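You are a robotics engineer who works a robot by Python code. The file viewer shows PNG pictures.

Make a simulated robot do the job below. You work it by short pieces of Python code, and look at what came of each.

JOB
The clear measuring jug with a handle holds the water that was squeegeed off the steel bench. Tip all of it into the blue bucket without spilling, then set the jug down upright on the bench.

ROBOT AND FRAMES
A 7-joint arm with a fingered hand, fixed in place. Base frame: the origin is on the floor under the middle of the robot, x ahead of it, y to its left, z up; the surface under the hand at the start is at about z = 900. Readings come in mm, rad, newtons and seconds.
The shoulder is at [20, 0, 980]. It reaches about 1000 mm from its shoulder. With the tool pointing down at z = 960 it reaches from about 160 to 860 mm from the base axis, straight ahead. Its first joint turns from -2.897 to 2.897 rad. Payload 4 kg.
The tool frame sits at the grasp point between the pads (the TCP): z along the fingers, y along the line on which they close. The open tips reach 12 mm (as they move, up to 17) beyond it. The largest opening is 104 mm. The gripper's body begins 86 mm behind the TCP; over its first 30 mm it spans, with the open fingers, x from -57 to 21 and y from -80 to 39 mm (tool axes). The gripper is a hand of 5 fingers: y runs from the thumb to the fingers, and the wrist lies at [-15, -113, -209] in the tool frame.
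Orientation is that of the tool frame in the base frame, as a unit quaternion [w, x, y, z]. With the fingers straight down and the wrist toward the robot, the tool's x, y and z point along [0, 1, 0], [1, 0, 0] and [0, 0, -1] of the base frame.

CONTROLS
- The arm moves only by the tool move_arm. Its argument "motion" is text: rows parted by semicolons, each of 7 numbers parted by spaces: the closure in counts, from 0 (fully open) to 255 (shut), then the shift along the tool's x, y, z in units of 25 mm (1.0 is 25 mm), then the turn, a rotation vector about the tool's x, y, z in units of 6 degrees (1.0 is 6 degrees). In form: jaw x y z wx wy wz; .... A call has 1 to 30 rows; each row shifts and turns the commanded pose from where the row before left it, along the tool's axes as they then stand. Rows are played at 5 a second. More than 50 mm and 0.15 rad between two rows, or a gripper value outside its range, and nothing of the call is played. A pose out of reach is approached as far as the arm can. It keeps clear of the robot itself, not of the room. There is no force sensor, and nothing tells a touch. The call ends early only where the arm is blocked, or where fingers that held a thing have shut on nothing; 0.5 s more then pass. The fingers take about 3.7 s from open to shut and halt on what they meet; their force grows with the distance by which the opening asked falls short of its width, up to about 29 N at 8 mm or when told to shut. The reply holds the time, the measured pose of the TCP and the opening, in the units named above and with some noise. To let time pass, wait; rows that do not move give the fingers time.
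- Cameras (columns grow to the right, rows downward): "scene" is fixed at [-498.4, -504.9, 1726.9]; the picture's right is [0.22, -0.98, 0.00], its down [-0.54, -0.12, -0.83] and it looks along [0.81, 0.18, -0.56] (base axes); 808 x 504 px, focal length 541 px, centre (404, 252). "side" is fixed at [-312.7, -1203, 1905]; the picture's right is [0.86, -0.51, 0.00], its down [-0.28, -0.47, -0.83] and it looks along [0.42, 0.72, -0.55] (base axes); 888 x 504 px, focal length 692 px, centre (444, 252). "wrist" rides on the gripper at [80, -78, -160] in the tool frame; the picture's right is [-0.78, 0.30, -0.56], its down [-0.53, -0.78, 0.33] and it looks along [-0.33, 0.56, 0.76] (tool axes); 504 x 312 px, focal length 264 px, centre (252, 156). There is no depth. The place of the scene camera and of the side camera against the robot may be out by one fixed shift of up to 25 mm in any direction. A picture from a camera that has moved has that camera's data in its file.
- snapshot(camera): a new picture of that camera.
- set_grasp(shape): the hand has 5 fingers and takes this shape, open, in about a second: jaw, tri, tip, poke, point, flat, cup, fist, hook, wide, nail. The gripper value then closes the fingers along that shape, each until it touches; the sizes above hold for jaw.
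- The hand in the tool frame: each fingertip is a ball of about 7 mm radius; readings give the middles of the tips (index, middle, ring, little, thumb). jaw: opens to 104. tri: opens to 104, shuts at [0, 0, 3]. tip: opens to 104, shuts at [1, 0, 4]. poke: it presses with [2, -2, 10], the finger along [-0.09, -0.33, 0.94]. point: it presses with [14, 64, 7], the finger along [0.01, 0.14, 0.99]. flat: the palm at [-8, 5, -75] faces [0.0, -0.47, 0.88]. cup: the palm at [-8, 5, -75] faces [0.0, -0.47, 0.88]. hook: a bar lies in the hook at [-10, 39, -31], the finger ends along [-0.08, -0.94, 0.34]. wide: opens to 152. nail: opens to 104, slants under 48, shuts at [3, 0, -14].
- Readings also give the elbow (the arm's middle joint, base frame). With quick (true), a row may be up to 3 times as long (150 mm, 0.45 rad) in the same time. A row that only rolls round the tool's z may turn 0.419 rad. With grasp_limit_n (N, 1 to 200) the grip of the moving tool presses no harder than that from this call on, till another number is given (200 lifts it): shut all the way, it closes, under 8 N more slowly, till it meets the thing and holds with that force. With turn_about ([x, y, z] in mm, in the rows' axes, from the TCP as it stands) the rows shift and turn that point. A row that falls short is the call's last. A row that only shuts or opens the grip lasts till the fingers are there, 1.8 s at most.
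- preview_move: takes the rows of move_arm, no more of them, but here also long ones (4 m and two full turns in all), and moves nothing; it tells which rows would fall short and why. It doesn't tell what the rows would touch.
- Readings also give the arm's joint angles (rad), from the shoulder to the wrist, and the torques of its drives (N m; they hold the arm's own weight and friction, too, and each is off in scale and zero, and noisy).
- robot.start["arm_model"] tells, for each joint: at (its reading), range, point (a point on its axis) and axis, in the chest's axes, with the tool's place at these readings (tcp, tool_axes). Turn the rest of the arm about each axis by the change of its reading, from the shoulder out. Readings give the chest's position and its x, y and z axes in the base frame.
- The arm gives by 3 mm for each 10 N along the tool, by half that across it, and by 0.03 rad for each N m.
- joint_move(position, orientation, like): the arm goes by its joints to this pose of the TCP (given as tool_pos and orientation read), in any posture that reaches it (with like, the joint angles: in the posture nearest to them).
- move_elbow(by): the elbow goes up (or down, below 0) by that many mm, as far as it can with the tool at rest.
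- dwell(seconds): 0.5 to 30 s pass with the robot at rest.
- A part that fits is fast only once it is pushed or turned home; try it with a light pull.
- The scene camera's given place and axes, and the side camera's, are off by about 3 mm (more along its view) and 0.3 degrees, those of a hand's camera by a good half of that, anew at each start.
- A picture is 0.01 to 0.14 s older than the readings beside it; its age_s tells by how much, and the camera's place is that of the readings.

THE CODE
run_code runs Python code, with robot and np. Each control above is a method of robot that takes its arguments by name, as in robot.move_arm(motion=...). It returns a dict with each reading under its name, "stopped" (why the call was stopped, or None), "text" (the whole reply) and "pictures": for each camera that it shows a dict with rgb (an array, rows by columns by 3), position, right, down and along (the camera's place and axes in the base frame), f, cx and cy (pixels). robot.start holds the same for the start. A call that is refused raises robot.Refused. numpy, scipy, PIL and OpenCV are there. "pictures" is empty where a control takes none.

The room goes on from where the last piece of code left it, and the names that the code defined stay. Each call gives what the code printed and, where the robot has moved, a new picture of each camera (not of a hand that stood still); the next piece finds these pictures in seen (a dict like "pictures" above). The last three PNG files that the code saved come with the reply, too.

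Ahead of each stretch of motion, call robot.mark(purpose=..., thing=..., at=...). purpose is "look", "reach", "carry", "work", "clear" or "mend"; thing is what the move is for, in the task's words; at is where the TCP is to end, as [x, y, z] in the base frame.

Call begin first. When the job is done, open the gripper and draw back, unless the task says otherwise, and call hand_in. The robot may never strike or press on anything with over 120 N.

Request:
begin()

```text
The code runs in /workdir/runs/start0.
time: 0.0
tool_pos: [301.7, -84.8, 1207.0]
orientation: [0.001, 0.707, 0.707, 0.0]
width: 103.6
shape: jaw
fingertips: [[6.1, 58.0, 2.2], [-11.0, 58.8, 4.3], [-27.5, 59.3, 0.2], [-42.5, 56.2, -19.7], [0.4, -59.5, 2.2]]
joint angles: [-0.449, -0.593, -0.456, 1.782, -0.248, 1.248, -0.023]
joint torques: [0.61, 3.39, 2.25, -11.14, 0.03, -1.32, -0.05]
elbow: [-170.3, -91.6, 1295.2]
chest position: [-0.0, 0.1, 980.7]
chest axes: [[1.0, 0.0, 0.0], [0.0, 1.0, 0.0], [0.0, 0.0, 1.0]]
at 0 s; pictures: scene, wrist, side
```

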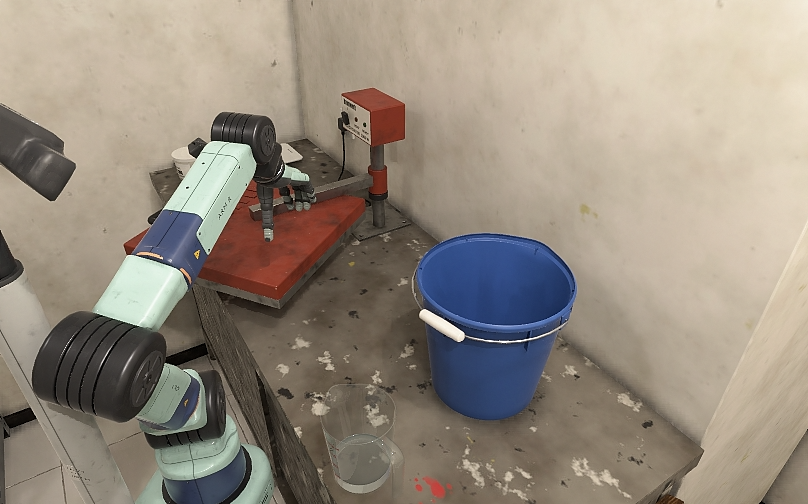

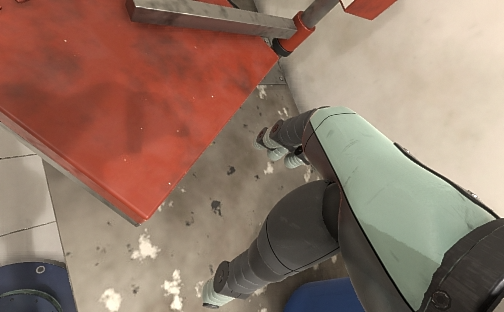

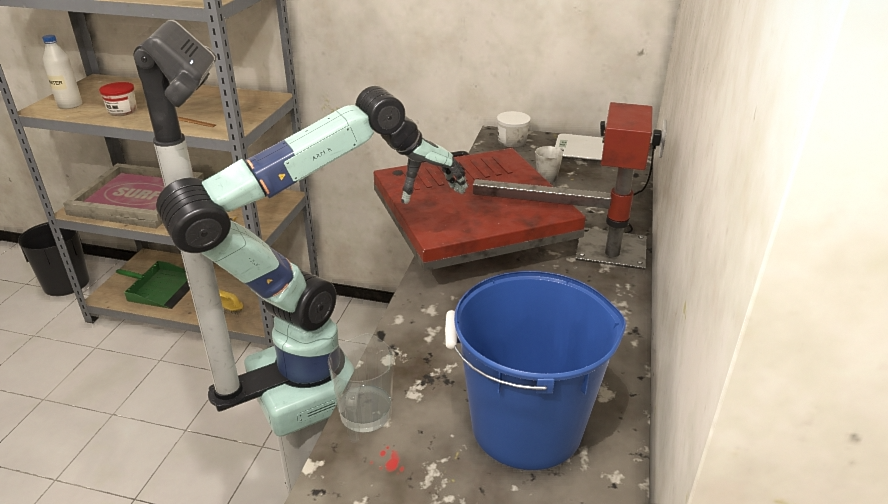

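```python
from PIL import Image
import json
print(robot.start.keys())
print(robot.start['arm_model'])
P=robot.start['pictures']
for k,v in P.items():
    print(k,{a:(b if a!='rgb' else b.shape) for a,b in v.items()})
def crop(p,box,s,name):
    im=Image.fromarray(p['rgb']).crop(box)
    im=im.resize((im.width*s,im.height*s),Image.BICUBIC); im.save(name)
crop(P['scene'],(300,364,440,504),7,'a.png')
crop(P['side'],(300,320,440,460),7,'b.png')
```

```text
dict_keys(['stopped', 'text', 'time', 'tool_pos', 'orientation', 'width', 'shape', 'fingertips', 'joint angles', 'joint torques', 'elbow', 'chest position', 'chest axes', 'pictures', 'arm_model'])
{'at': [-0.44838, -0.59394, -0.45501, 1.78198, -0.24853, 1.24861, -0.02182], 'range': [[-2.86234, 2.86234], [-1.46608, 2.05949], [-2.56563, 2.56563], [0.03491, 2.6529], [-2.86234, 2.86234], [-2.00713, 2.00713], [-3.00197, 3.00197]], 'point': [[20.0, 0.0, -190.0], [20.0, 0.0, 0.0], [-37.5, -27.7, 94.5], [-171.6, -92.2, 314.9], [-56.4, -94.7, 353.6], [188.6, -100.1, 435.7], [230.7, -100.1, 379.8]], 'axis': [[0.0, 0.0, -1.0], [-0.4336, 0.9011, 0.0], [-0.5043, -0.2426, 0.8288], [-0.0612, 0.9673, 0.246], [0.9479, -0.0208, 0.3178], [0.0176, 0.9998, 0.0132], [0.6018, 0.0, -0.7986]], 'slides': [False, False, False, False, False, False, False], 'tcp': [302.1, -85.1, 226.5], 'tool_axes': [[0.0001, 1.0, 0.0], [1.0, -0.0001, 0.0], [0.0, 0.0, -1.0]]}
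scene {'position': array([-498.4, -504.9, 1726.9]), 'right': array([ 0.2179, -0.976 ,  0.    ]), 'down': array([-0.5424, -0.1211, -0.8313]), 'along': array([ 0.8113,  0.1811, -0.5558]), 'f': 541.2, 'cx': 404.0, 'cy': 252.0, 'age_s': 0.066, 'rgb': (504, 808, 3)}
wrist {'position': array([ 224.3,   -5.4, 1365.7]), 'right': array([ 0.2953, -0.7763,  0.5569]), 'down': array([-0.7776, -0.534 , -0.332 ]), 'along': array([ 0.5551, -0.3349, -0.7613]), 'f': 264.4, 'cx': 252.0, 'cy': 156.0, 'age_s': 0.04, 'rgb': (312, 504, 3)}
side {'position': array([ -312.7, -1203. ,  1905. ]), 'right': array([ 0.8613, -0.508 ,  0.    ]), 'down': array([-0.2797, -0.4742, -0.8348]), 'along': array([ 0.4241,  0.7191, -0.5505]), 'f': 692.4, 'cx': 444.0, 'cy': 252.0, 'age_s': 0.091, 'rgb': (504, 888, 3)}
at 0 s; pictures: a.png, b.png
```

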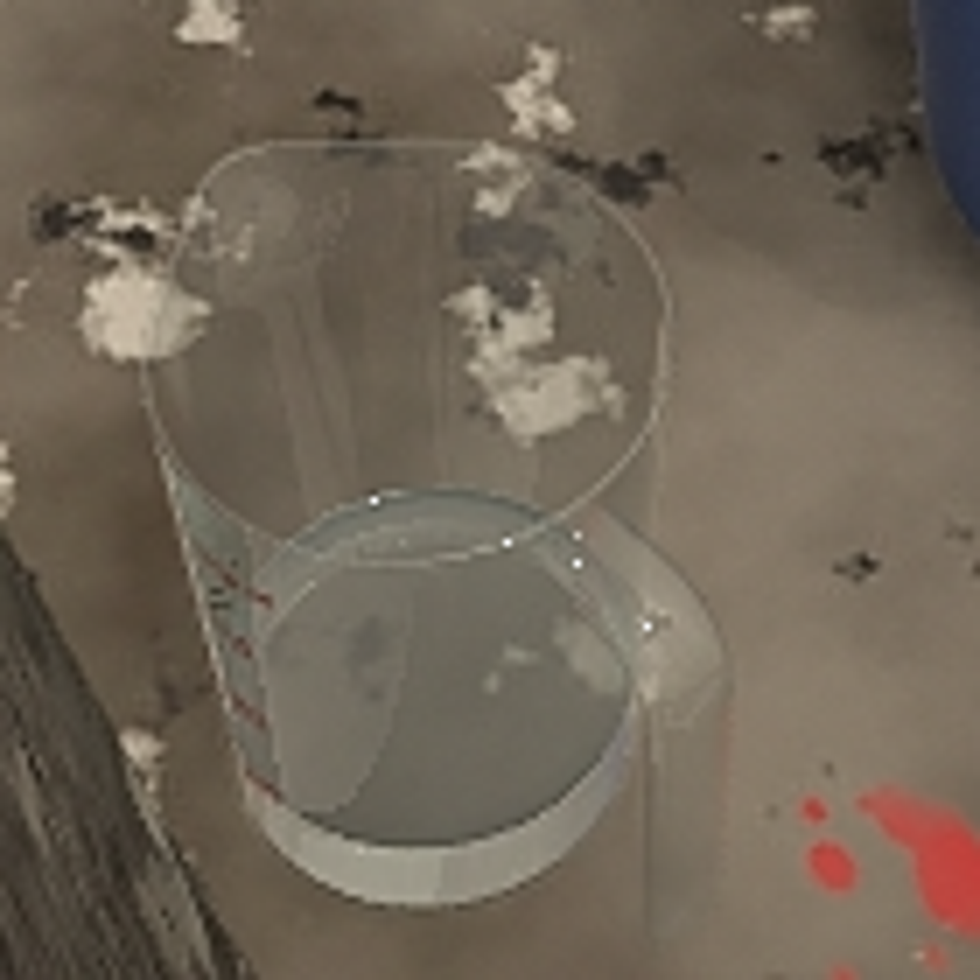

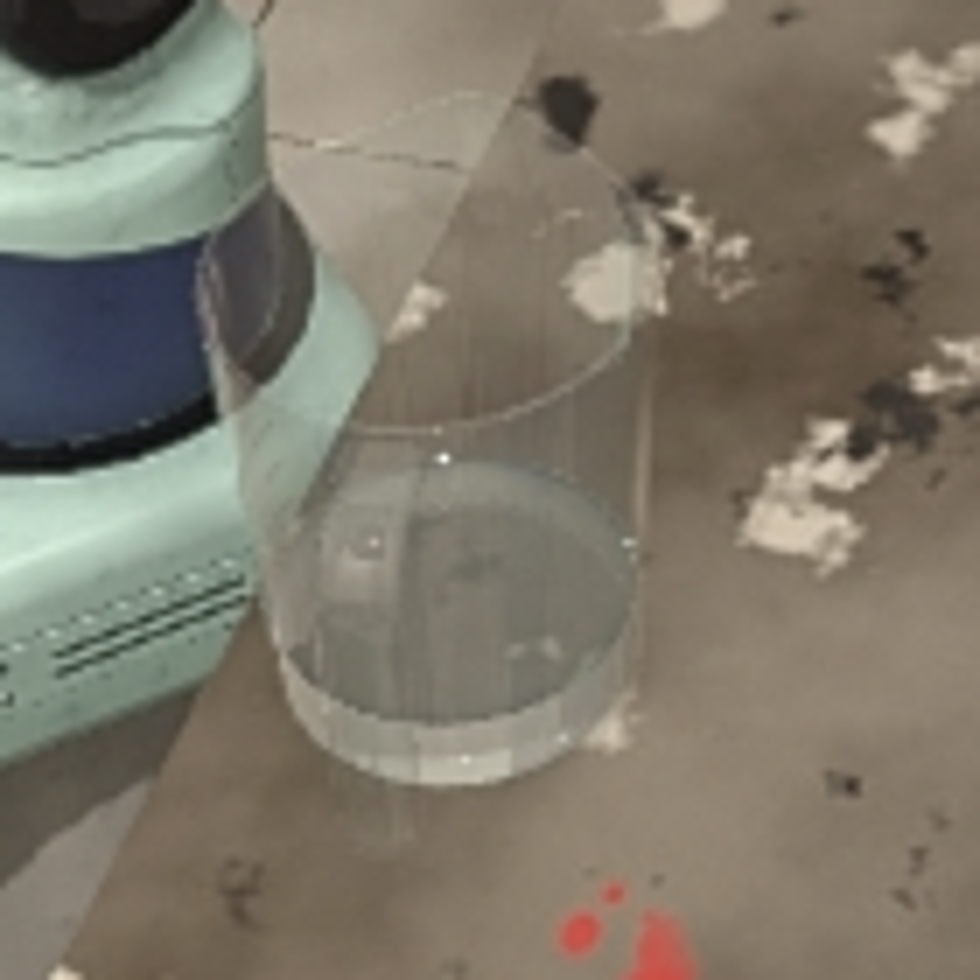

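```python
import cv2
def avg(cam,n=10):
    acc=[]
    for i in range(n):
        r=robot.snapshot(camera=cam); p=r['pictures'][cam]; acc.append(p['rgb'].astype(float))
    q=dict(p); q['f32']=np.mean(acc,0); q['rgb']=np.clip(q['f32'],0,255).astype(np.uint8); return q
S=avg('scene',16); D=avg('side',16)
def cropc(p,box,s,name,lo=None,hi=None,pts=None):
    a=p.get('f32',p['rgb']).astype(np.float32)[box[1]:box[3],box[0]:box[2]]
    a=cv2.resize(a,None,fx=s,fy=s,interpolation=cv2.INTER_CUBIC)
    if lo is not None: a=(a-lo)/(hi-lo)*255
    a=np.ascontiguousarray(np.clip(a,0,255).astype(np.uint8))
    if pts is not None:
        for (u,v) in pts:
            cv2.circle(a,(int(round((u-box[0])*s)),int(round((v-box[1])*s))),1,(255,0,0),-1)
    Image.fromarray(a).save(name)
cropc(S,(310,374,420,504),8,'a.png',60,170)
cropc(D,(315,325,410,450),8,'b.png',60,180)
```

```text
at 0 s; pictures: a.png, b.png
```

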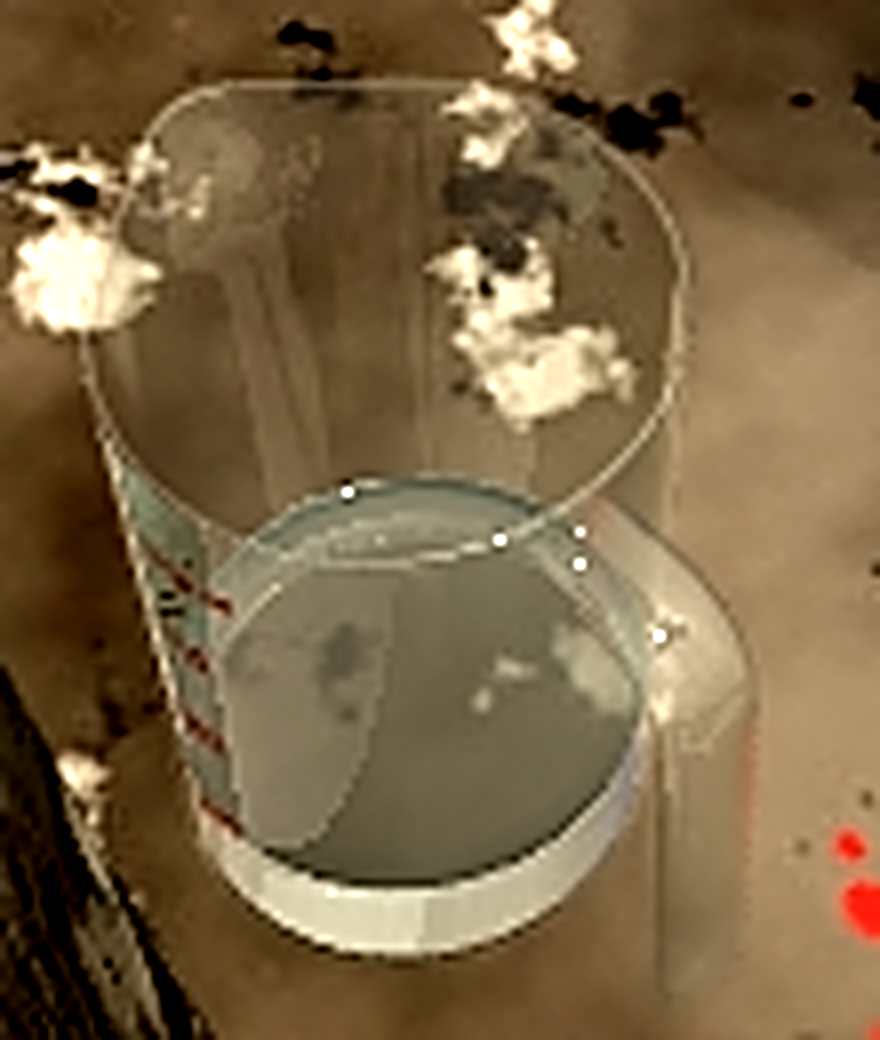

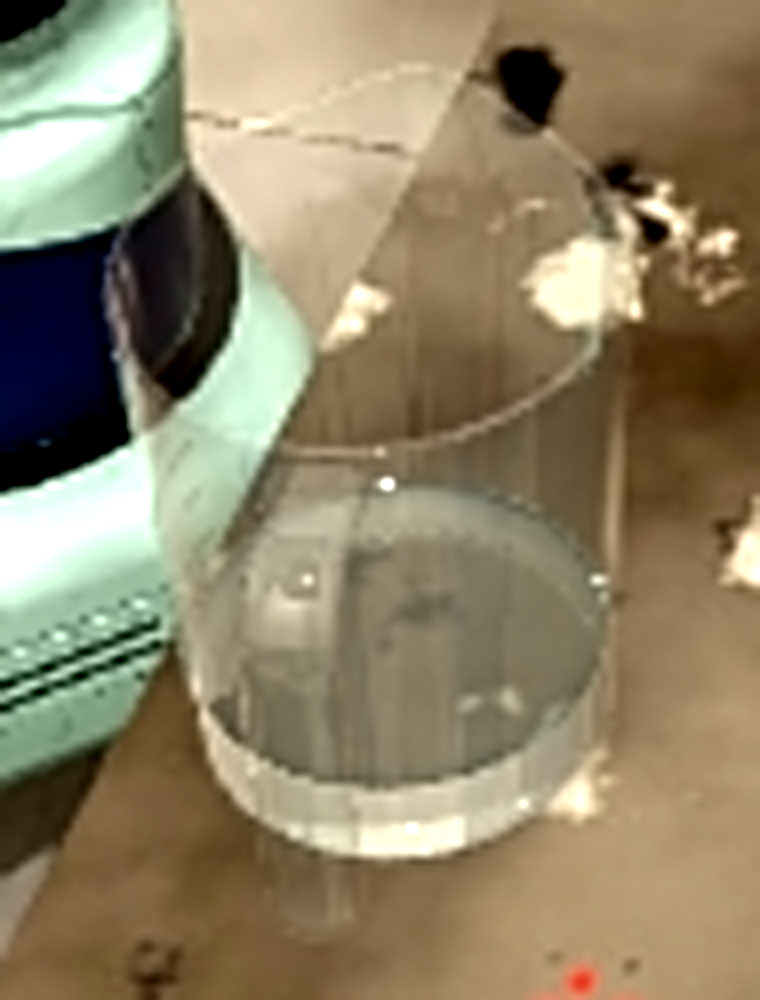

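```python
from scipy.spatial.transform import Rotation as Rot
def ray(p,u,v):
    d=p['along']+p['right']*(u-p['cx'])/p['f']+p['down']*(v-p['cy'])/p['f']; return d/np.linalg.norm(d)
def proj(p,X,sh=np.zeros(3)):
    d=np.asarray(X,float)-(p['position']+sh); z=d@p['along']
    return np.stack([p['cx']+p['f']*(d@p['right'])/z,p['cy']+p['f']*(d@p['down'])/z],-1)
def tri(*obs):
    A=np.zeros((3,3));b=np.zeros(3)
    for p,(u,v) in obs:
        d=ray(p,u,v);M=np.eye(3)-np.outer(d,d);A+=M;b+=M@p['position']
    X=np.linalg.solve(A,b)
    return X,[np.round(proj(p,X)-np.array(uv),2) for p,uv in obs]
def onz(p,u,v,z):
    d=ray(p,u,v);return p['position']+d*(z-p['position'][2])/d[2]
def Rq(q): return Rot.from_quat([q[1],q[2],q[3],q[0]]).as_matrix()
def qR(R):
    q=Rot.from_matrix(R).as_quat(); return [q[3],q[0],q[1],q[2]]
st=robot.start
R0=Rq(st['orientation']);p0=np.array(st['tool_pos'])
tips=np.array(st['fingertips'])@R0.T+p0
print(tips, proj(S,tips),proj(D,tips))
cropc(S,(240,150,330,250),10,'a.png',pts=proj(S,tips))
cropc(D,(385,125,485,215),10,'b.png',pts=proj(D,tips))
print(tri((S,(300+832/7,364+868/7)),(D,(300+580/7,320+935/7))))
print(tri((S,(300+813/7,364+809/7)),(D,(300+614/7,320+893/7))))
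print(tri((S,(300+858/7,364+568/7)),(D,(300+846/7,320+785/7))))
print(tri((S,(300+338/7,364+102/7)),(D,(300+910/7,320+243/7))))
cropc(P['wrist'],(0,0,504,312),3,'c.png',pts=proj(P['wrist'],tips))
```

```text
[[ 359.70305982  -78.70305982 1204.8734131 ]
 [ 360.50601221  -95.80601221 1202.79873552]
 [ 361.00019606 -112.30019606 1206.92277255]
 [ 357.87203708 -127.27203708 1226.83956441]
 [ 242.20317165  -84.40317165 1204.7152803 ]] [[287.47211398 209.7185118 ]
 [295.92429329 211.3791456 ]
 [303.72075114 210.32213682]
 [309.39111644 202.88594358]
 [264.66068306 241.63006356]] [[447.74408322 187.98422308]
 [452.19504166 192.04810986]
 [456.46536078 193.49313422]
 [459.04214166 188.36510795]
 [400.12619126 202.90934686]]
(array([  23.10343836, -413.612729  ,  903.53738161]), [array([-0.06, -0.43]), array([-0.22,  0.31])])
(array([  36.73864175, -406.23668102,  904.28032471]), [array([-0.05, -0.41]), array([-0.21,  0.3 ])])
(array([ 107.60957415, -403.49169094,  902.22239826]), [array([-0.09, -0.57]), array([-0.27,  0.45])])
(array([ 227.69037717, -227.04442147,  905.3972326 ]), [array([-0.07, -0.44]), array([-0.19,  0.37])])
at 0 s; pictures: a.png, b.png, c.png
```

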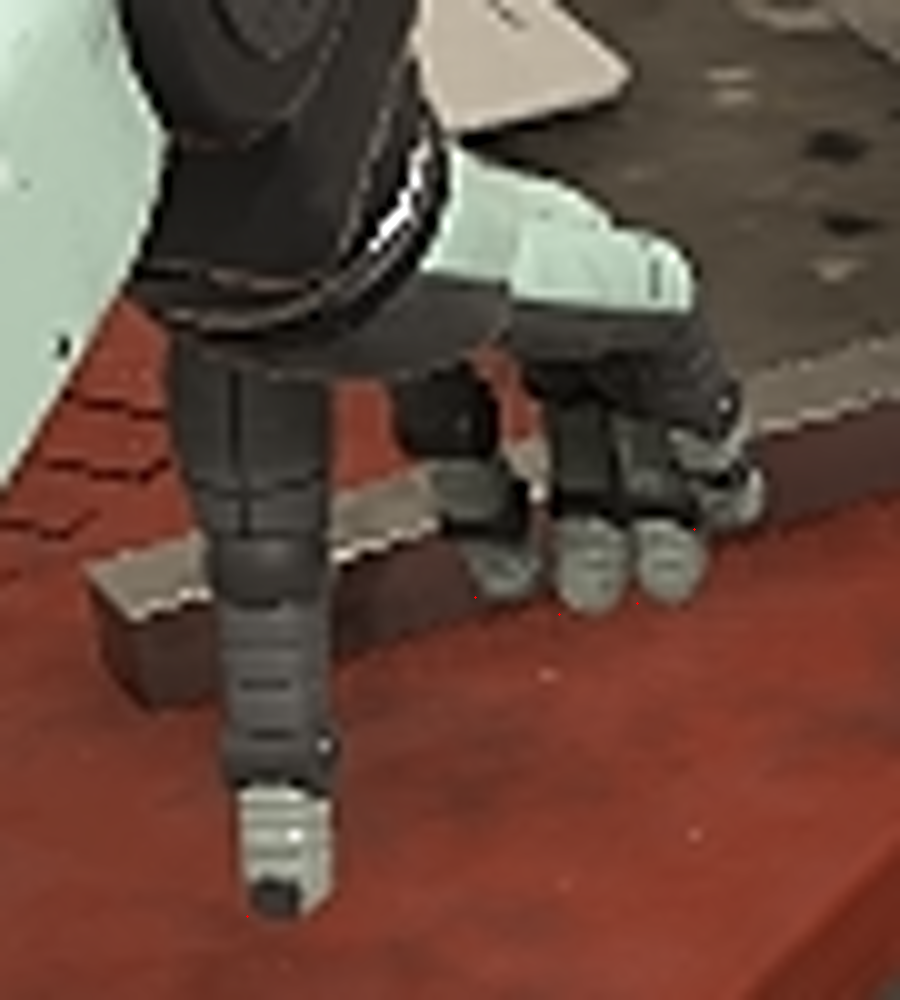

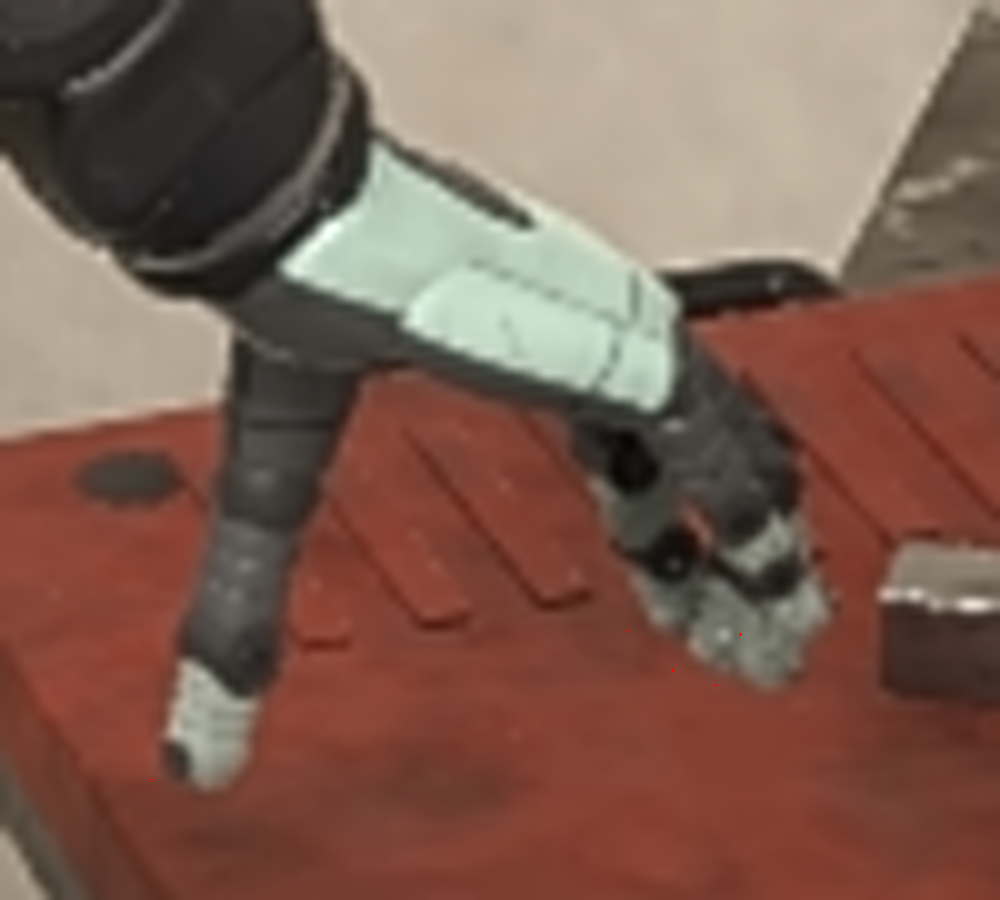

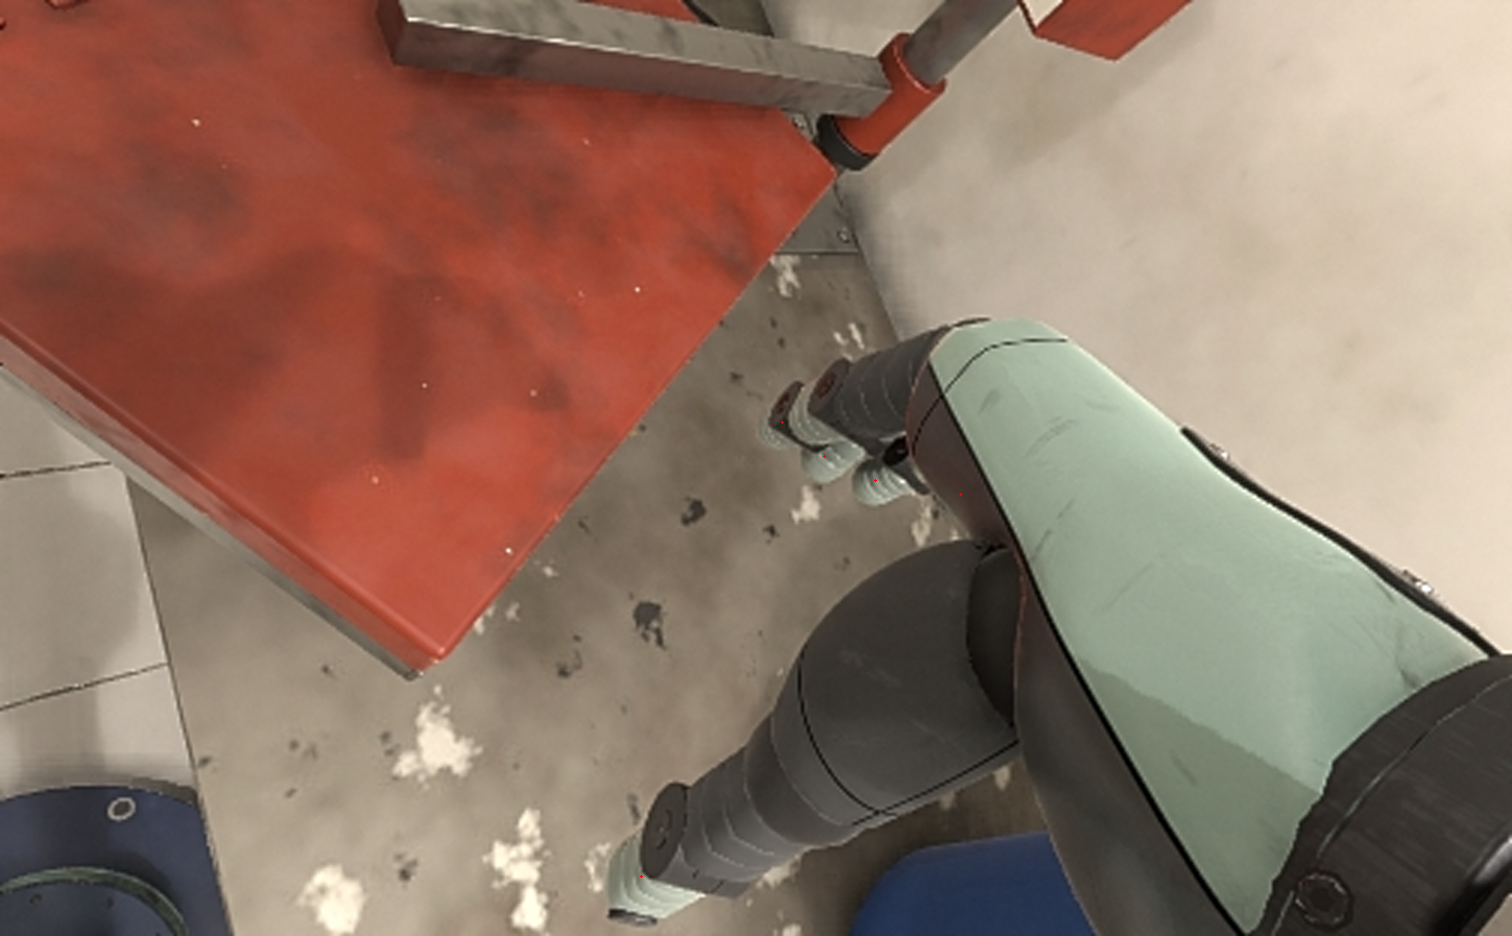

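```python
from scipy.optimize import least_squares
oS={0:(290.6,206.8),1:(299.2,207.8),2:(307.0,206.8),4:(268.7,238.3)}
oD={1:(457.2,189.0),2:(461.8,190.5),4:(406.0,200.5)}
def res(sh):
    return np.concatenate([proj(S,tips[i],sh)-oS[i] for i in oS]+[proj(D,tips[i],sh)-oD[i] for i in oD])
r=least_squares(res,np.zeros(3));print(r.x,r.fun.round(2))
sh=r.x
W0=avg('wrist',6)
def shifted(p,sh):
    q=dict(p);q['position']=p['position']+sh;return q
S1=shifted(S,sh);D1=shifted(D,sh)
def ortho(p,z,xr=(-150,750),yr=(-800,200),res=1.0):
    xs=np.arange(xr[1],xr[0],-res);ys=np.arange(yr[1],yr[0],-res)
    X,Y=np.meshgrid(xs,ys,indexing='ij')
    Pn=np.stack([X,Y,np.full_like(X,z)],-1)
    uv=proj(p,Pn).astype(np.float32)-0.5
    out=cv2.remap(p['rgb'],uv[...,0],uv[...,1],cv2.INTER_CUBIC)
    out[((Pn-p['position'])@p['along'])<=0]=0
    return out
Image.fromarray(ortho(S1,900)).save('a.png');Image.fromarray(ortho(D1,900)).save('b.png');Image.fromarray(ortho(W0,900)).save('c.png')
```

```text
[-11.42925615   2.29695463  -2.51527823] [ 0.08 -0.84 -0.13 -0.19 -0.17 -0.26 -0.35 -1.04  0.17  1.14 -0.11  1.07
 -0.48  0.43]
at 0 s; pictures: a.png, b.png, c.png
```

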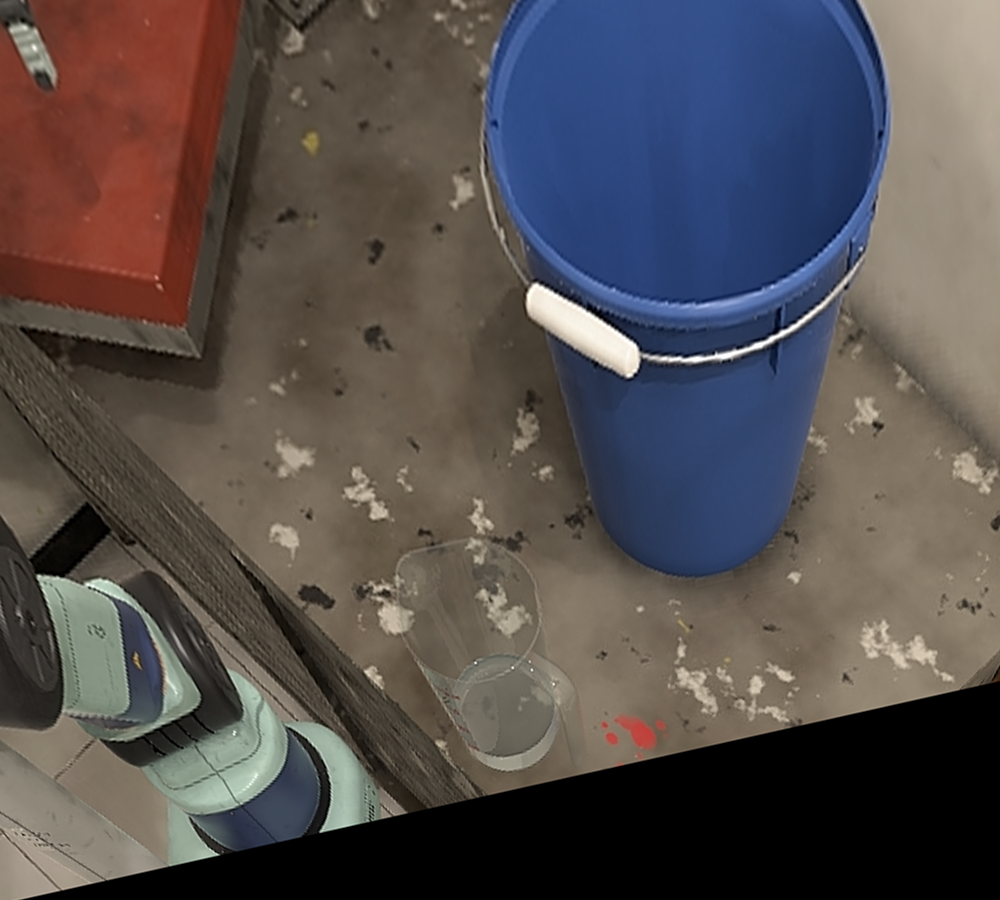

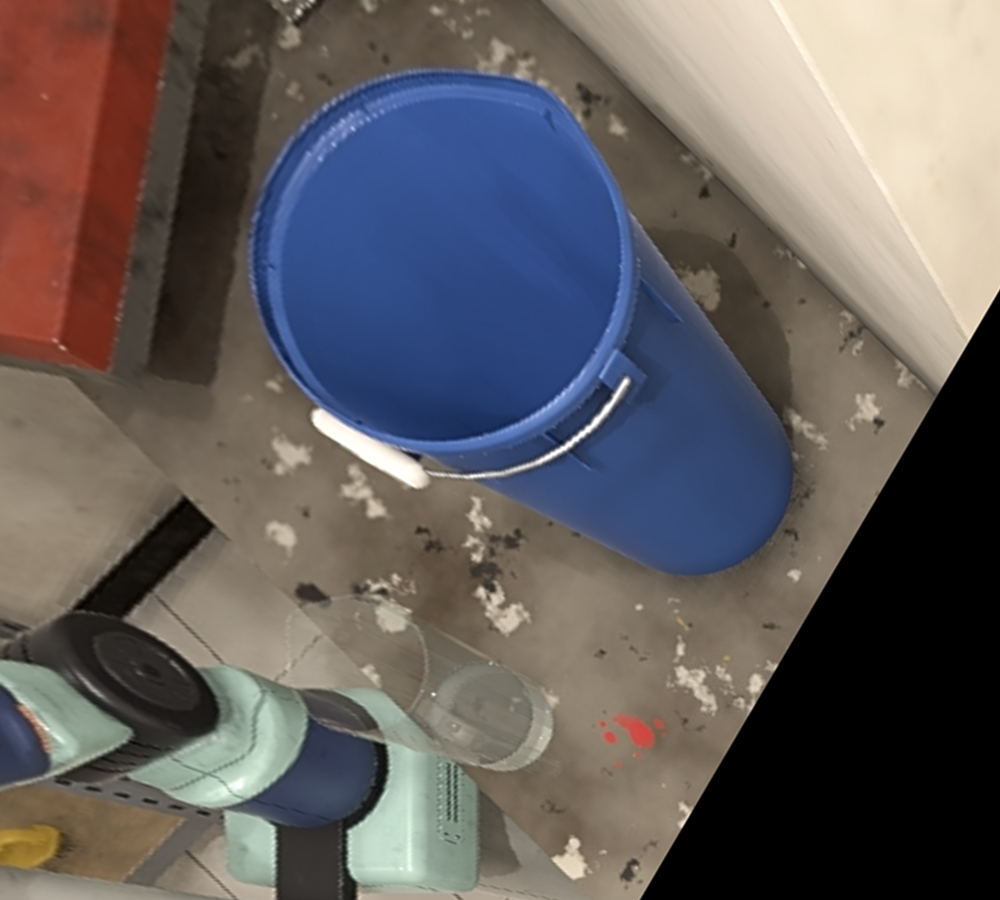

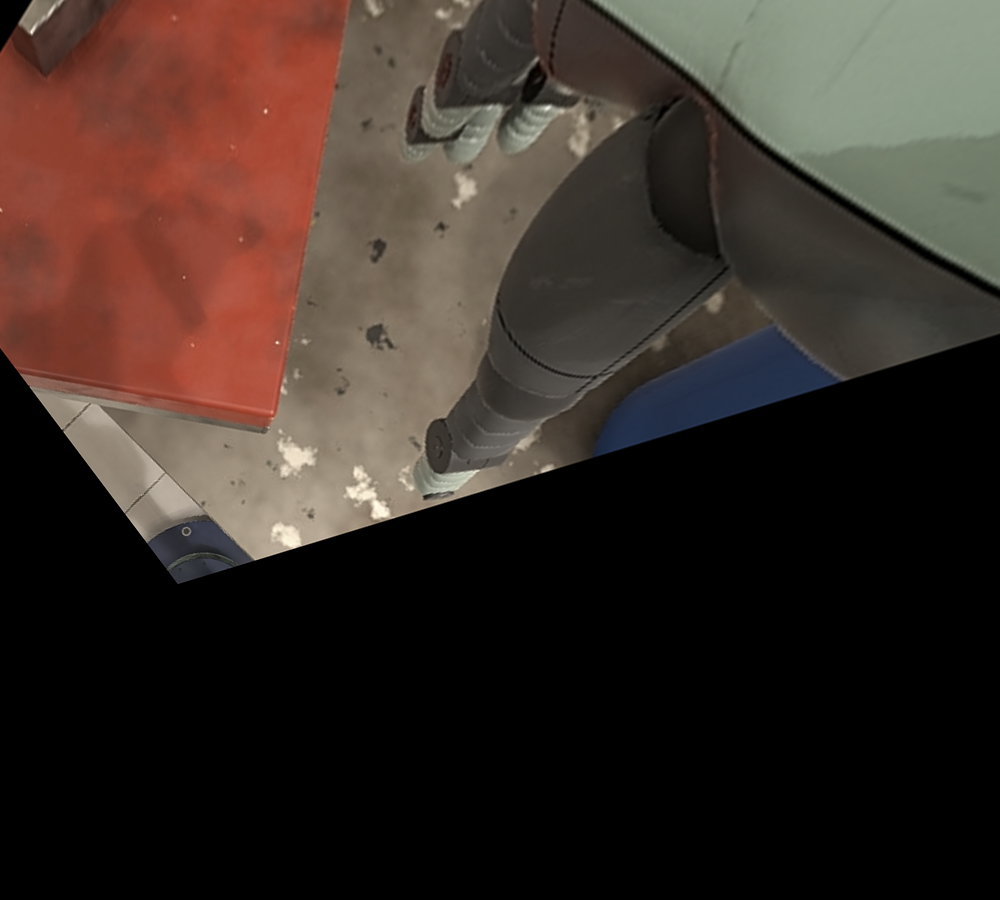

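```python
sh=np.array([-11.5,0.5,-2.5]);S1=shifted(S,sh);D1=shifted(D,sh+np.array([0,-1.5,0]))
def cs(pts,o,s): return [(o[0]+a/s,o[1]+b/s) for a,b in pts]
def fitc(obs,x0,zfix=None):
    def res(x):
        out=[]
        for p,pts in obs:
            for u,v in pts:
                X=onz(p,u,v,x[2] if zfix is None else zfix);out.append(np.hypot(X[0]-x[0],X[1]-x[1])-x[3])
        return out
    r=least_squares(res,x0);return r.x.round(1),np.round(r.fun,1)
oS_=(310,374);oD_=(315,325)
rimS=cs([(85,345),(100,420),(140,490),(210,535),(300,560),(380,566),(450,556),(500,540),(570,503),(640,440),(675,370),(686,290),(665,215),(610,145),(540,100)],oS_,8)
rimD=cs([(110,280),(120,350),(160,405),(230,442),(300,455),(380,452),(450,436),(520,405),(580,365),(603,320),(125,230)],oD_,8)
print('rim',fitc([(S1,rimS),(D1,rimD)],[27,-307,1040,55]))
botS=cs([(215,860),(260,910),(330,945),(410,957),(490,940),(570,885),(625,815)],oS_,8)
botD=cs([(205,745),(250,810),(320,848),(400,858),(470,842),(540,805),(590,745)],oD_,8)
print('bot',fitc([(S1,botS),(D1,botD)],[27,-307,900,45]))
wS=cs([(300,505),(400,480),(480,487),(560,530),(640,690),(600,785),(500,865),(400,886),(300,872),(240,835)],oS_,8)
wD=cs([(205,710),(270,765),(380,786),(470,770),(560,718),(605,640),(590,560),(520,505),(430,485)],oD_,8)
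print('water',fitc([(S1,wS),(D1,wD)],[27,-307,920,45]))
cropc(S,(400,220,600,430),5,'a.png');cropc(D,(435,260,640,480),5,'b.png')
```

```text
rim (array([  25.5, -311.5, 1044.6,   59. ]), array([-0.6, -0.1,  1.5,  0.9,  0.1,  0.3,  0.2,  0.1, -0.1,  0.3, -0.3,
       -0.1,  0. ,  0.5,  1.4, -1.4, -0.9,  0.5,  0.8,  0.4, -0.3, -0.8,
       -0.9,  0.6, -1.3, -0.7]))
bot (array([  25.6, -310.7,  904.4,   48.1]), array([-0.1,  0.2,  0.3,  0.9,  0.8, -0.4,  0.5, -0.3, -1.3, -0.6,  0.3,
       -0.3, -0.2,  0.1]))
water (array([  26.6, -309.3,  927.3,   49.4]), array([-0.2, -0.6, -0.6, -1.7,  0.8,  0.5,  0.5, -0.1,  0. , -0.6,  0.3,
        0. , -0.6, -0.7,  0.1,  0.7,  1.3,  0.6,  0.3]))
at 0 s; pictures: a.png, b.png
```

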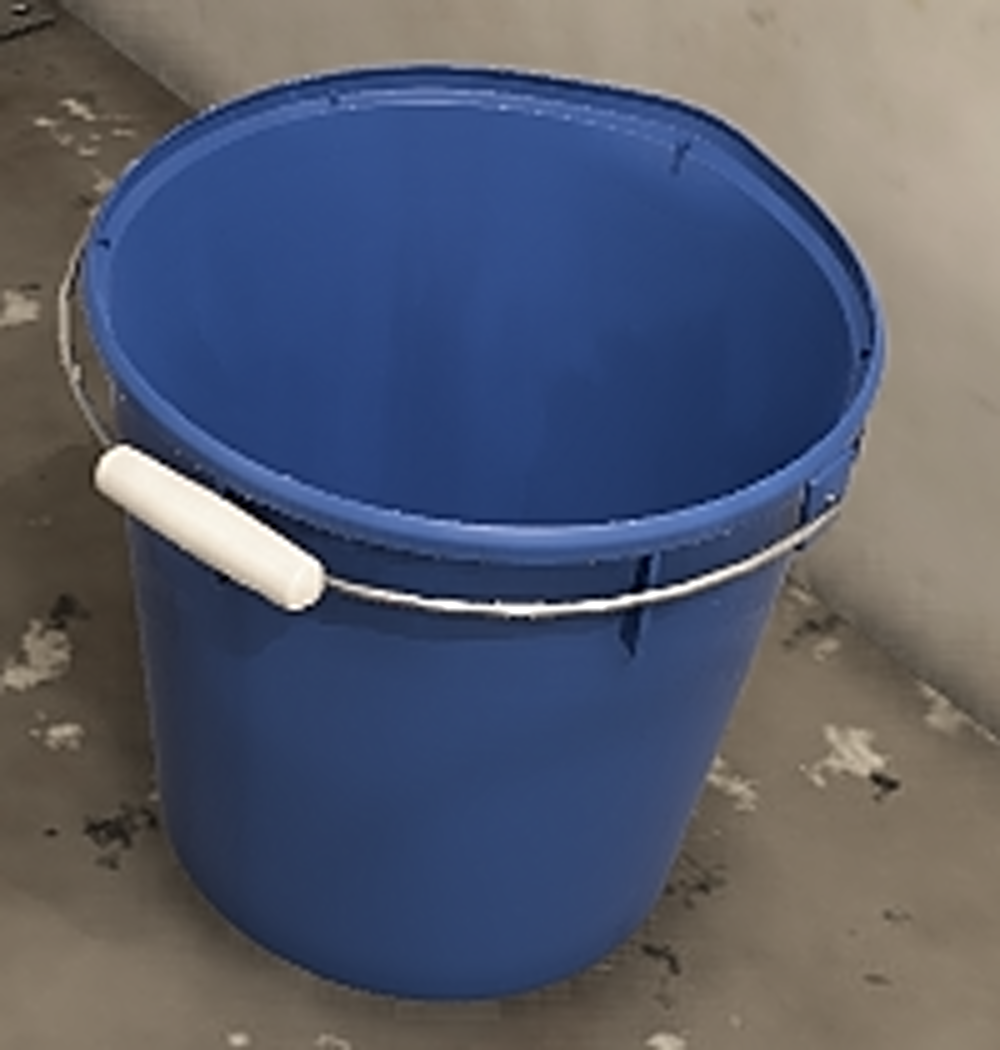

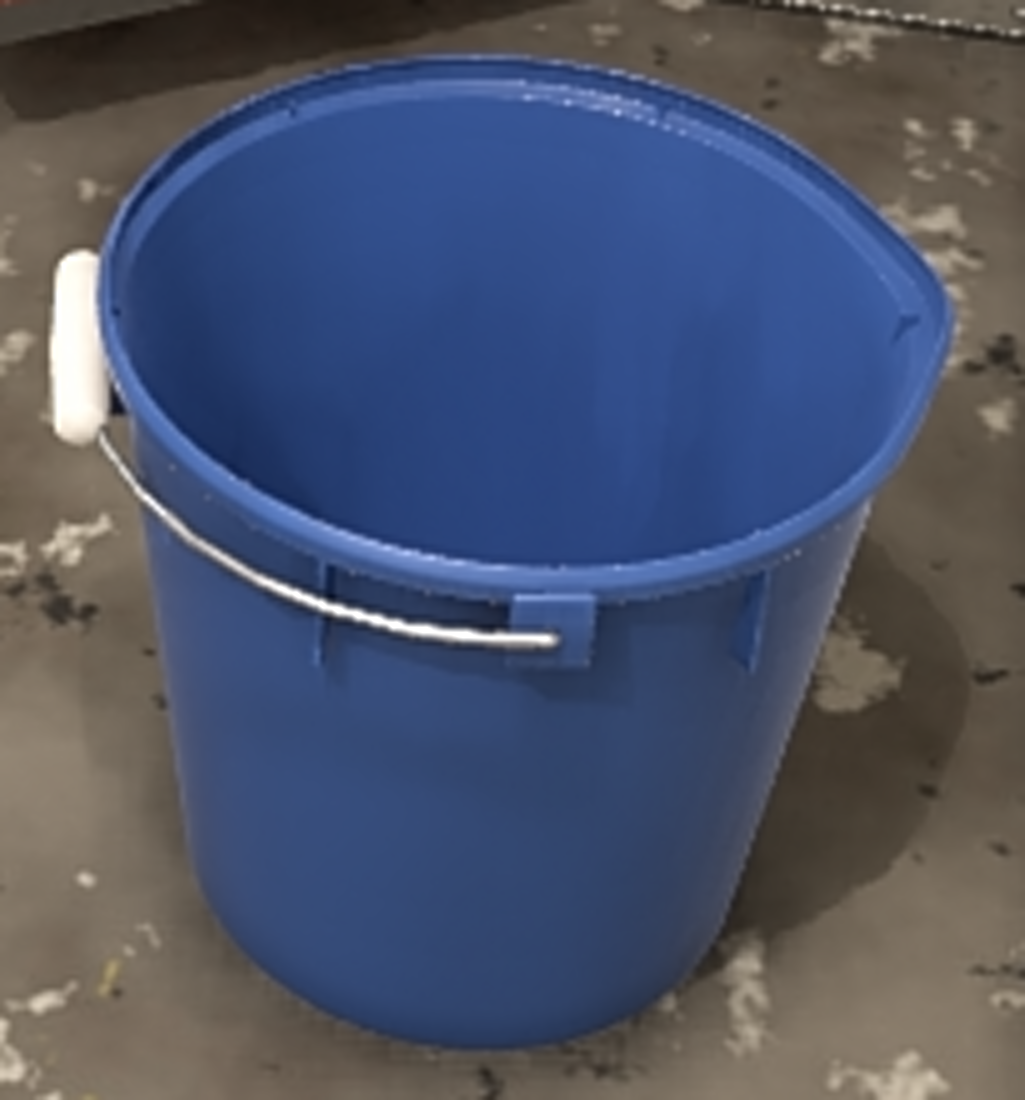

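```python
bS=cs([(92,280),(110,360),(170,432),(260,487),(400,527),(530,538),(660,530),(780,485),(850,420),(878,345),(120,190),(200,120),(320,80),(430,70)],(400,220),5)
bD=cs([(107,290),(125,385),(190,465),(300,533),(430,570),(560,580),(680,570),(800,530),(135,190),(230,110),(350,70),(480,58),(620,72),(730,110)],(435,260),5)
print('bucket rim',fitc([(S1,bS),(D1,bD)],[275,-495,1160,135]))
print('spout',[onz(S1,*uv,1044.6).round(0) for uv in cs([(120,215),(150,135),(190,97),(230,82),(330,82)],oS_,8)])
print('spout',[onz(D1,*uv,1044.6).round(0) for uv in cs([(330,90),(400,68),(450,70),(560,140)],oD_,8)])
print('handle end',tri((S1,cs([(700,985)],oS_,8)[0]),(D1,cs([(315,925)],oD_,8)[0])))
print('handle glint',tri((S1,cs([(660,636)],oS_,8)[0]),(D1,cs([(307,580)],oD_,8)[0])))
print('white grip',tri((S1,cs([(118,465)],(400,220),5)[0]),(D1,cs([(80,262)],(435,260),5)[0])),tri((S1,cs([(305,590)],(400,220),5)[0]),(D1,cs([(78,432)],(435,260),5)[0])))
print('wall',onz(D1,652,480,900),onz(D1,652,300,900),onz(S1,700,448,900),onz(S1,560,337,900))
print('edge',onz(D1,287,500,900),onz(D1,400,285,900))
print('bench end',onz(S1,702,452,900),onz(S1,640,500,900))
print('red corner',tri((S1,(279,299)),(D1,(424,262))),tri((S1,(277,288)),(D1,(422,250))))
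cropc(S,(365,425,415,504),12,'a.png',80,170)
cropc(D,(335,375,375,450),13,'b.png',80,170)
```

```text
bucket rim (array([ 277.1, -493.1, 1160.5,  138.7]), array([-3.6,  0.1,  2.5,  3. ,  0.7, -0.6,  1.1,  0.4, -1.1, -1.2, -4.4,
       -3. , -2.6, -2. , -3. , -0.3,  0.7,  1.1, -0.3, -1.4, -0.4,  0.5,
       -0.2,  1.3,  1.4,  2.4,  4.8,  4. ]))
spout [array([  36., -253., 1045.]), array([  57., -252., 1045.]), array([  69., -257., 1045.]), array([  75., -263., 1045.]), array([  79., -283., 1045.])]
spout [array([  45., -249., 1045.]), array([  63., -250., 1045.]), array([  73., -257., 1045.]), array([  84., -293., 1045.])]
handle end (array([ -30.17807394, -386.68997923,  931.86634063]), [array([-0.08, -0.68]), array([-0.32,  0.46])])
handle glint (array([ -20.61794336, -377.37600367, 1026.44915502]), [array([-0.13, -0.91]), array([-0.39,  0.64])])
white grip (array([ 172.42585611, -385.09989728, 1141.84214947]), [array([-0.19, -0.95]), array([-0.33,  0.85])]) (array([ 130.99322781, -453.76892518, 1135.17664346]), [array([ 0.01, -0.03]), array([-0.04,  0.01])])
wall [ 393.29391707 -705.60411363  900.        ] [ 769.05749258 -324.67722012  900.        ] [ 196.33298779 -885.93995696  900.        ] [ 437.68412836 -647.63306127  900.        ]
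edge [-172.4143847  -419.89246164  900.        ] [280.46604044  33.70905321 900.        ]
bench end [ 188.24469279 -887.52406423  900.        ] [  68.98797707 -768.41914835  900.        ]
red corner (array([ 300.24086802,  -54.95053623, 1012.55528707]), [array([-0.07, -0.29]), array([-0.1 ,  0.24])]) (array([ 293.74380593,  -58.05494554, 1048.13782722]), [array([-0.17, -0.74]), array([-0.2 ,  0.65])])
at 0 s; pictures: a.png, b.png
```

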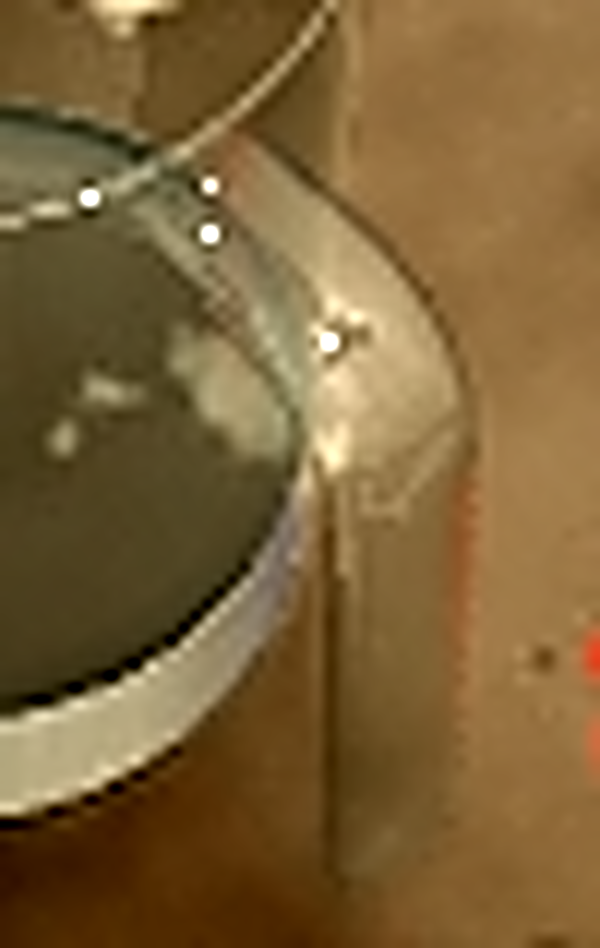

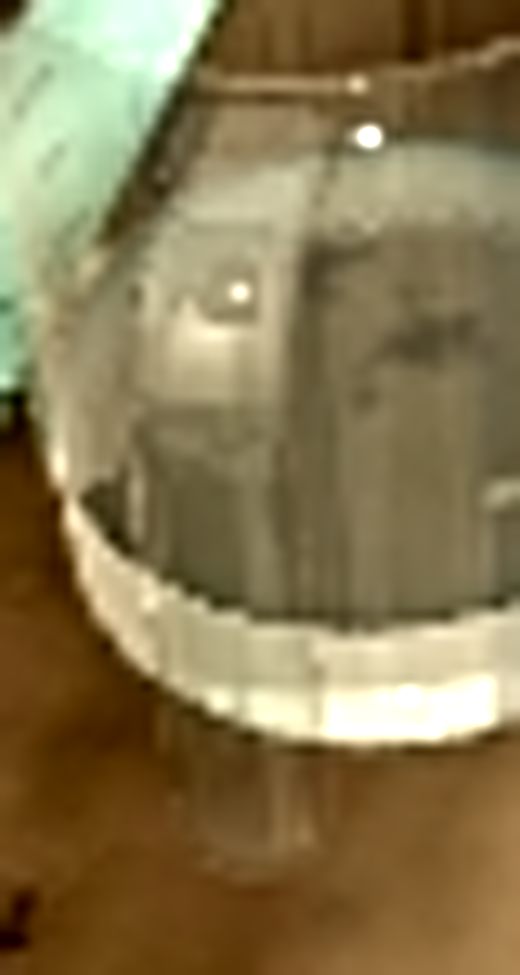

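```python
am=robot.start['arm_model'];Q0=np.array(am['at']);LIM=np.array(am['range'])
PT=np.array(am['point'])+[0,0,980.5];AX=np.array(am['axis']);AX/=np.linalg.norm(AX,axis=1)[:,None]
T0=np.array(am['tcp'])+[0,0,980.5];RT0=np.array(am['tool_axes']).T
def rod(a,t):
    K=np.array([[0,-a[2],a[1]],[a[2],0,-a[0]],[-a[1],a[0],0]]);return np.eye(3)+np.sin(t)*K+(1-np.cos(t))*K@K
def fk(q):
    R=np.eye(3);t=np.zeros(3);pts=[];axs=[]
    for i in range(7):
        pts.append(R@PT[i]+t);axs.append(R@AX[i])
        Ri=rod(AX[i],q[i]-Q0[i]);t=t+R@(PT[i]-Ri@PT[i]);R=R@Ri
    return R@T0+t,R@RT0,np.array(pts),np.array(axs)
def az(d): return np.array([np.cos(np.radians(d)),np.sin(np.radians(d)),0])
UP=np.array([0,0,1.])
def graspR(phi,al,flip):
    z=az(phi)*np.cos(np.radians(al))-UP*np.sin(np.radians(al));y=az(phi+(90 if flip else -90));return np.stack([np.cross(y,z),y,z],1)
def rows(poses,p,R):
    out=[]
    for (j,pn,Rn) in poses:
        d=R.T@(np.asarray(pn)-p)/25;w=np.degrees(Rot.from_matrix(R.T@Rn).as_rotvec())/6
        out.append('%d '%j+' '.join('%.4f'%v for v in [*d,*w]));p=np.asarray(pn,float);R=Rn
    return '; '.join(out)
JC=np.array([25.6,-311,900.]);BC=np.array([277,-493,1162.])
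print('pole',tri((S1,(3,272)),(D1,(171,143))))
Rg=graspR(298,15,True);pg=JC+[0,0,75]
def pourpose(Rg,pg,yaw,tilt,lip):
    lip0=JC+az(54)*71+[0,0,144]
    Rw=rod(np.cross(UP,az(yaw)),np.radians(tilt))@rod(UP,np.radians(yaw-54))
    return lip+Rw@(pg-lip0),Rw@Rg
poses=[(0,pg+[0,0,160]-az(298)*30,Rg),(0,pg,Rg),(0,pg+[0,0,300],Rg)]
for t,z in [(0,1330),(30,1310),(60,1260),(90,1210),(115,1200)]:
    poses.append((0,*pourpose(Rg,pg,54,t,np.array([BC[0],BC[1],z]))))
r=robot.preview_move(motion=rows(poses,p0,R0));print(r)
```

```text
pole (array([-170.17970346,  -18.61660466, 1405.15908099]), [array([0.77, 2.3 ]), array([ 0.16, -1.42])])
{'stopped': None, 'text': "would fall short: row 1, 2, 3, 4 (row 1: the arm would meet the robot's body; short by 117.0 mm and 0.454 rad; another posture of the arm reaches the last pose)\nfingertips at the last pose, as now bent (base frame): [[264.0, -558.0, 1248.0], [277.0, -549.0, 1243.0], [286.0, -536.0, 1236.0], [284.0, -515.0, 1223.0], [252.0, -488.0, 1341.0]]", 'would fall short': "row 1, 2, 3, 4 (row 1: the arm would meet the robot's body; short by 117.0 mm and 0.454 rad; another posture of the arm reaches the last pose)", 'fingertips at the last pose, as now bent (base frame)': [[264.0, -558.0, 1248.0], [277.0, -549.0, 1243.0], [286.0, -536.0, 1236.0], [284.0, -515.0, 1223.0], [252.0, -488.0, 1341.0]], 'pictures': {}}
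at 0 s; pictures: scene, wrist, side
```

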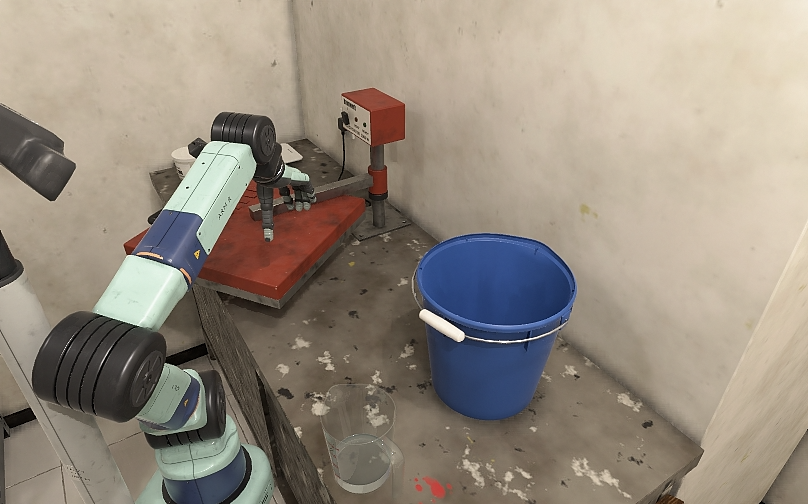

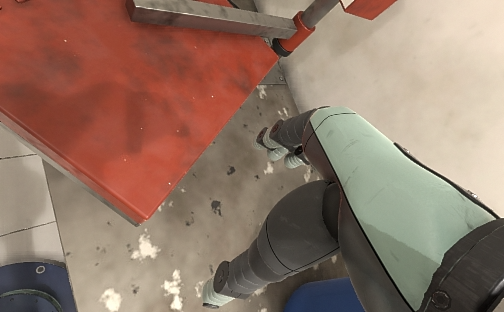

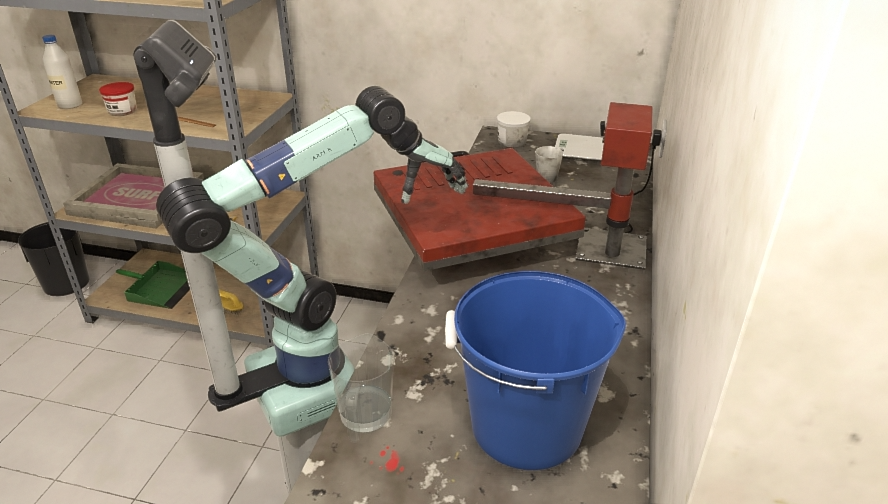

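```python
for uv in [(225,392),(171,143),(200,270),(180,60)]:
    d=ray(D1,*uv);t=-D1['position'][1]/d[1];print(uv,(D1['position']+t*d).round(0))
for uv in [(22,272),(130,504),(73,165),(62,140)]:
    d=ray(S1,*uv);t=-S1['position'][1]/d[1];print(uv,(S1['position']+t*d).round(0))
SH=PT[1];EL=PT[3];WR=PT[5]
print(np.linalg.norm(EL-SH),np.linalg.norm(WR-EL),RT0.T@(WR-T0))
p,R,pts,axs=fk(np.zeros(7));print(p.round(0),R.round(2),pts.round(0),axs.round(2),sep='\n')
```

```text
(225, 392) [-178.    0.  798.]
(171, 143) [-169.    0. 1395.]
(200, 270) [-170.    0. 1125.]
(180, 60) [-124.    0. 1535.]
(22, 272) [-138.    0. 1383.]
(130, 504) [-144.    0.  956.]
(73, 165) [ -26.    0. 1457.]
(62, 140) [ -28.    0. 1489.]
379.9650115471161 379.9988026296925 [ -15.01135 -113.4985  -209.2    ]
[  55.   15. 1976.]
[[ 0.  -0.8  0.6]
 [ 1.   0.  -0. ]
 [ 0.   0.6  0.8]]
[[  20.    0.  790.]
 [  20.    0.  980.]
 [  20.   -0. 1095.]
 [  20.   -0. 1360.]
 [  20.    0. 1482.]
 [  20.    0. 1740.]
 [  20.    0. 1810.]]
[[ 0.  0. -1.]
 [-0.  1.  0.]
 [ 0.  0.  1.]
 [ 0.  1.  0.]
 [ 0.  0.  1.]
 [ 0.  1.  0.]
 [-0. -0.  1.]]
at 0 s; pictures: none, as the robot has not moved
```

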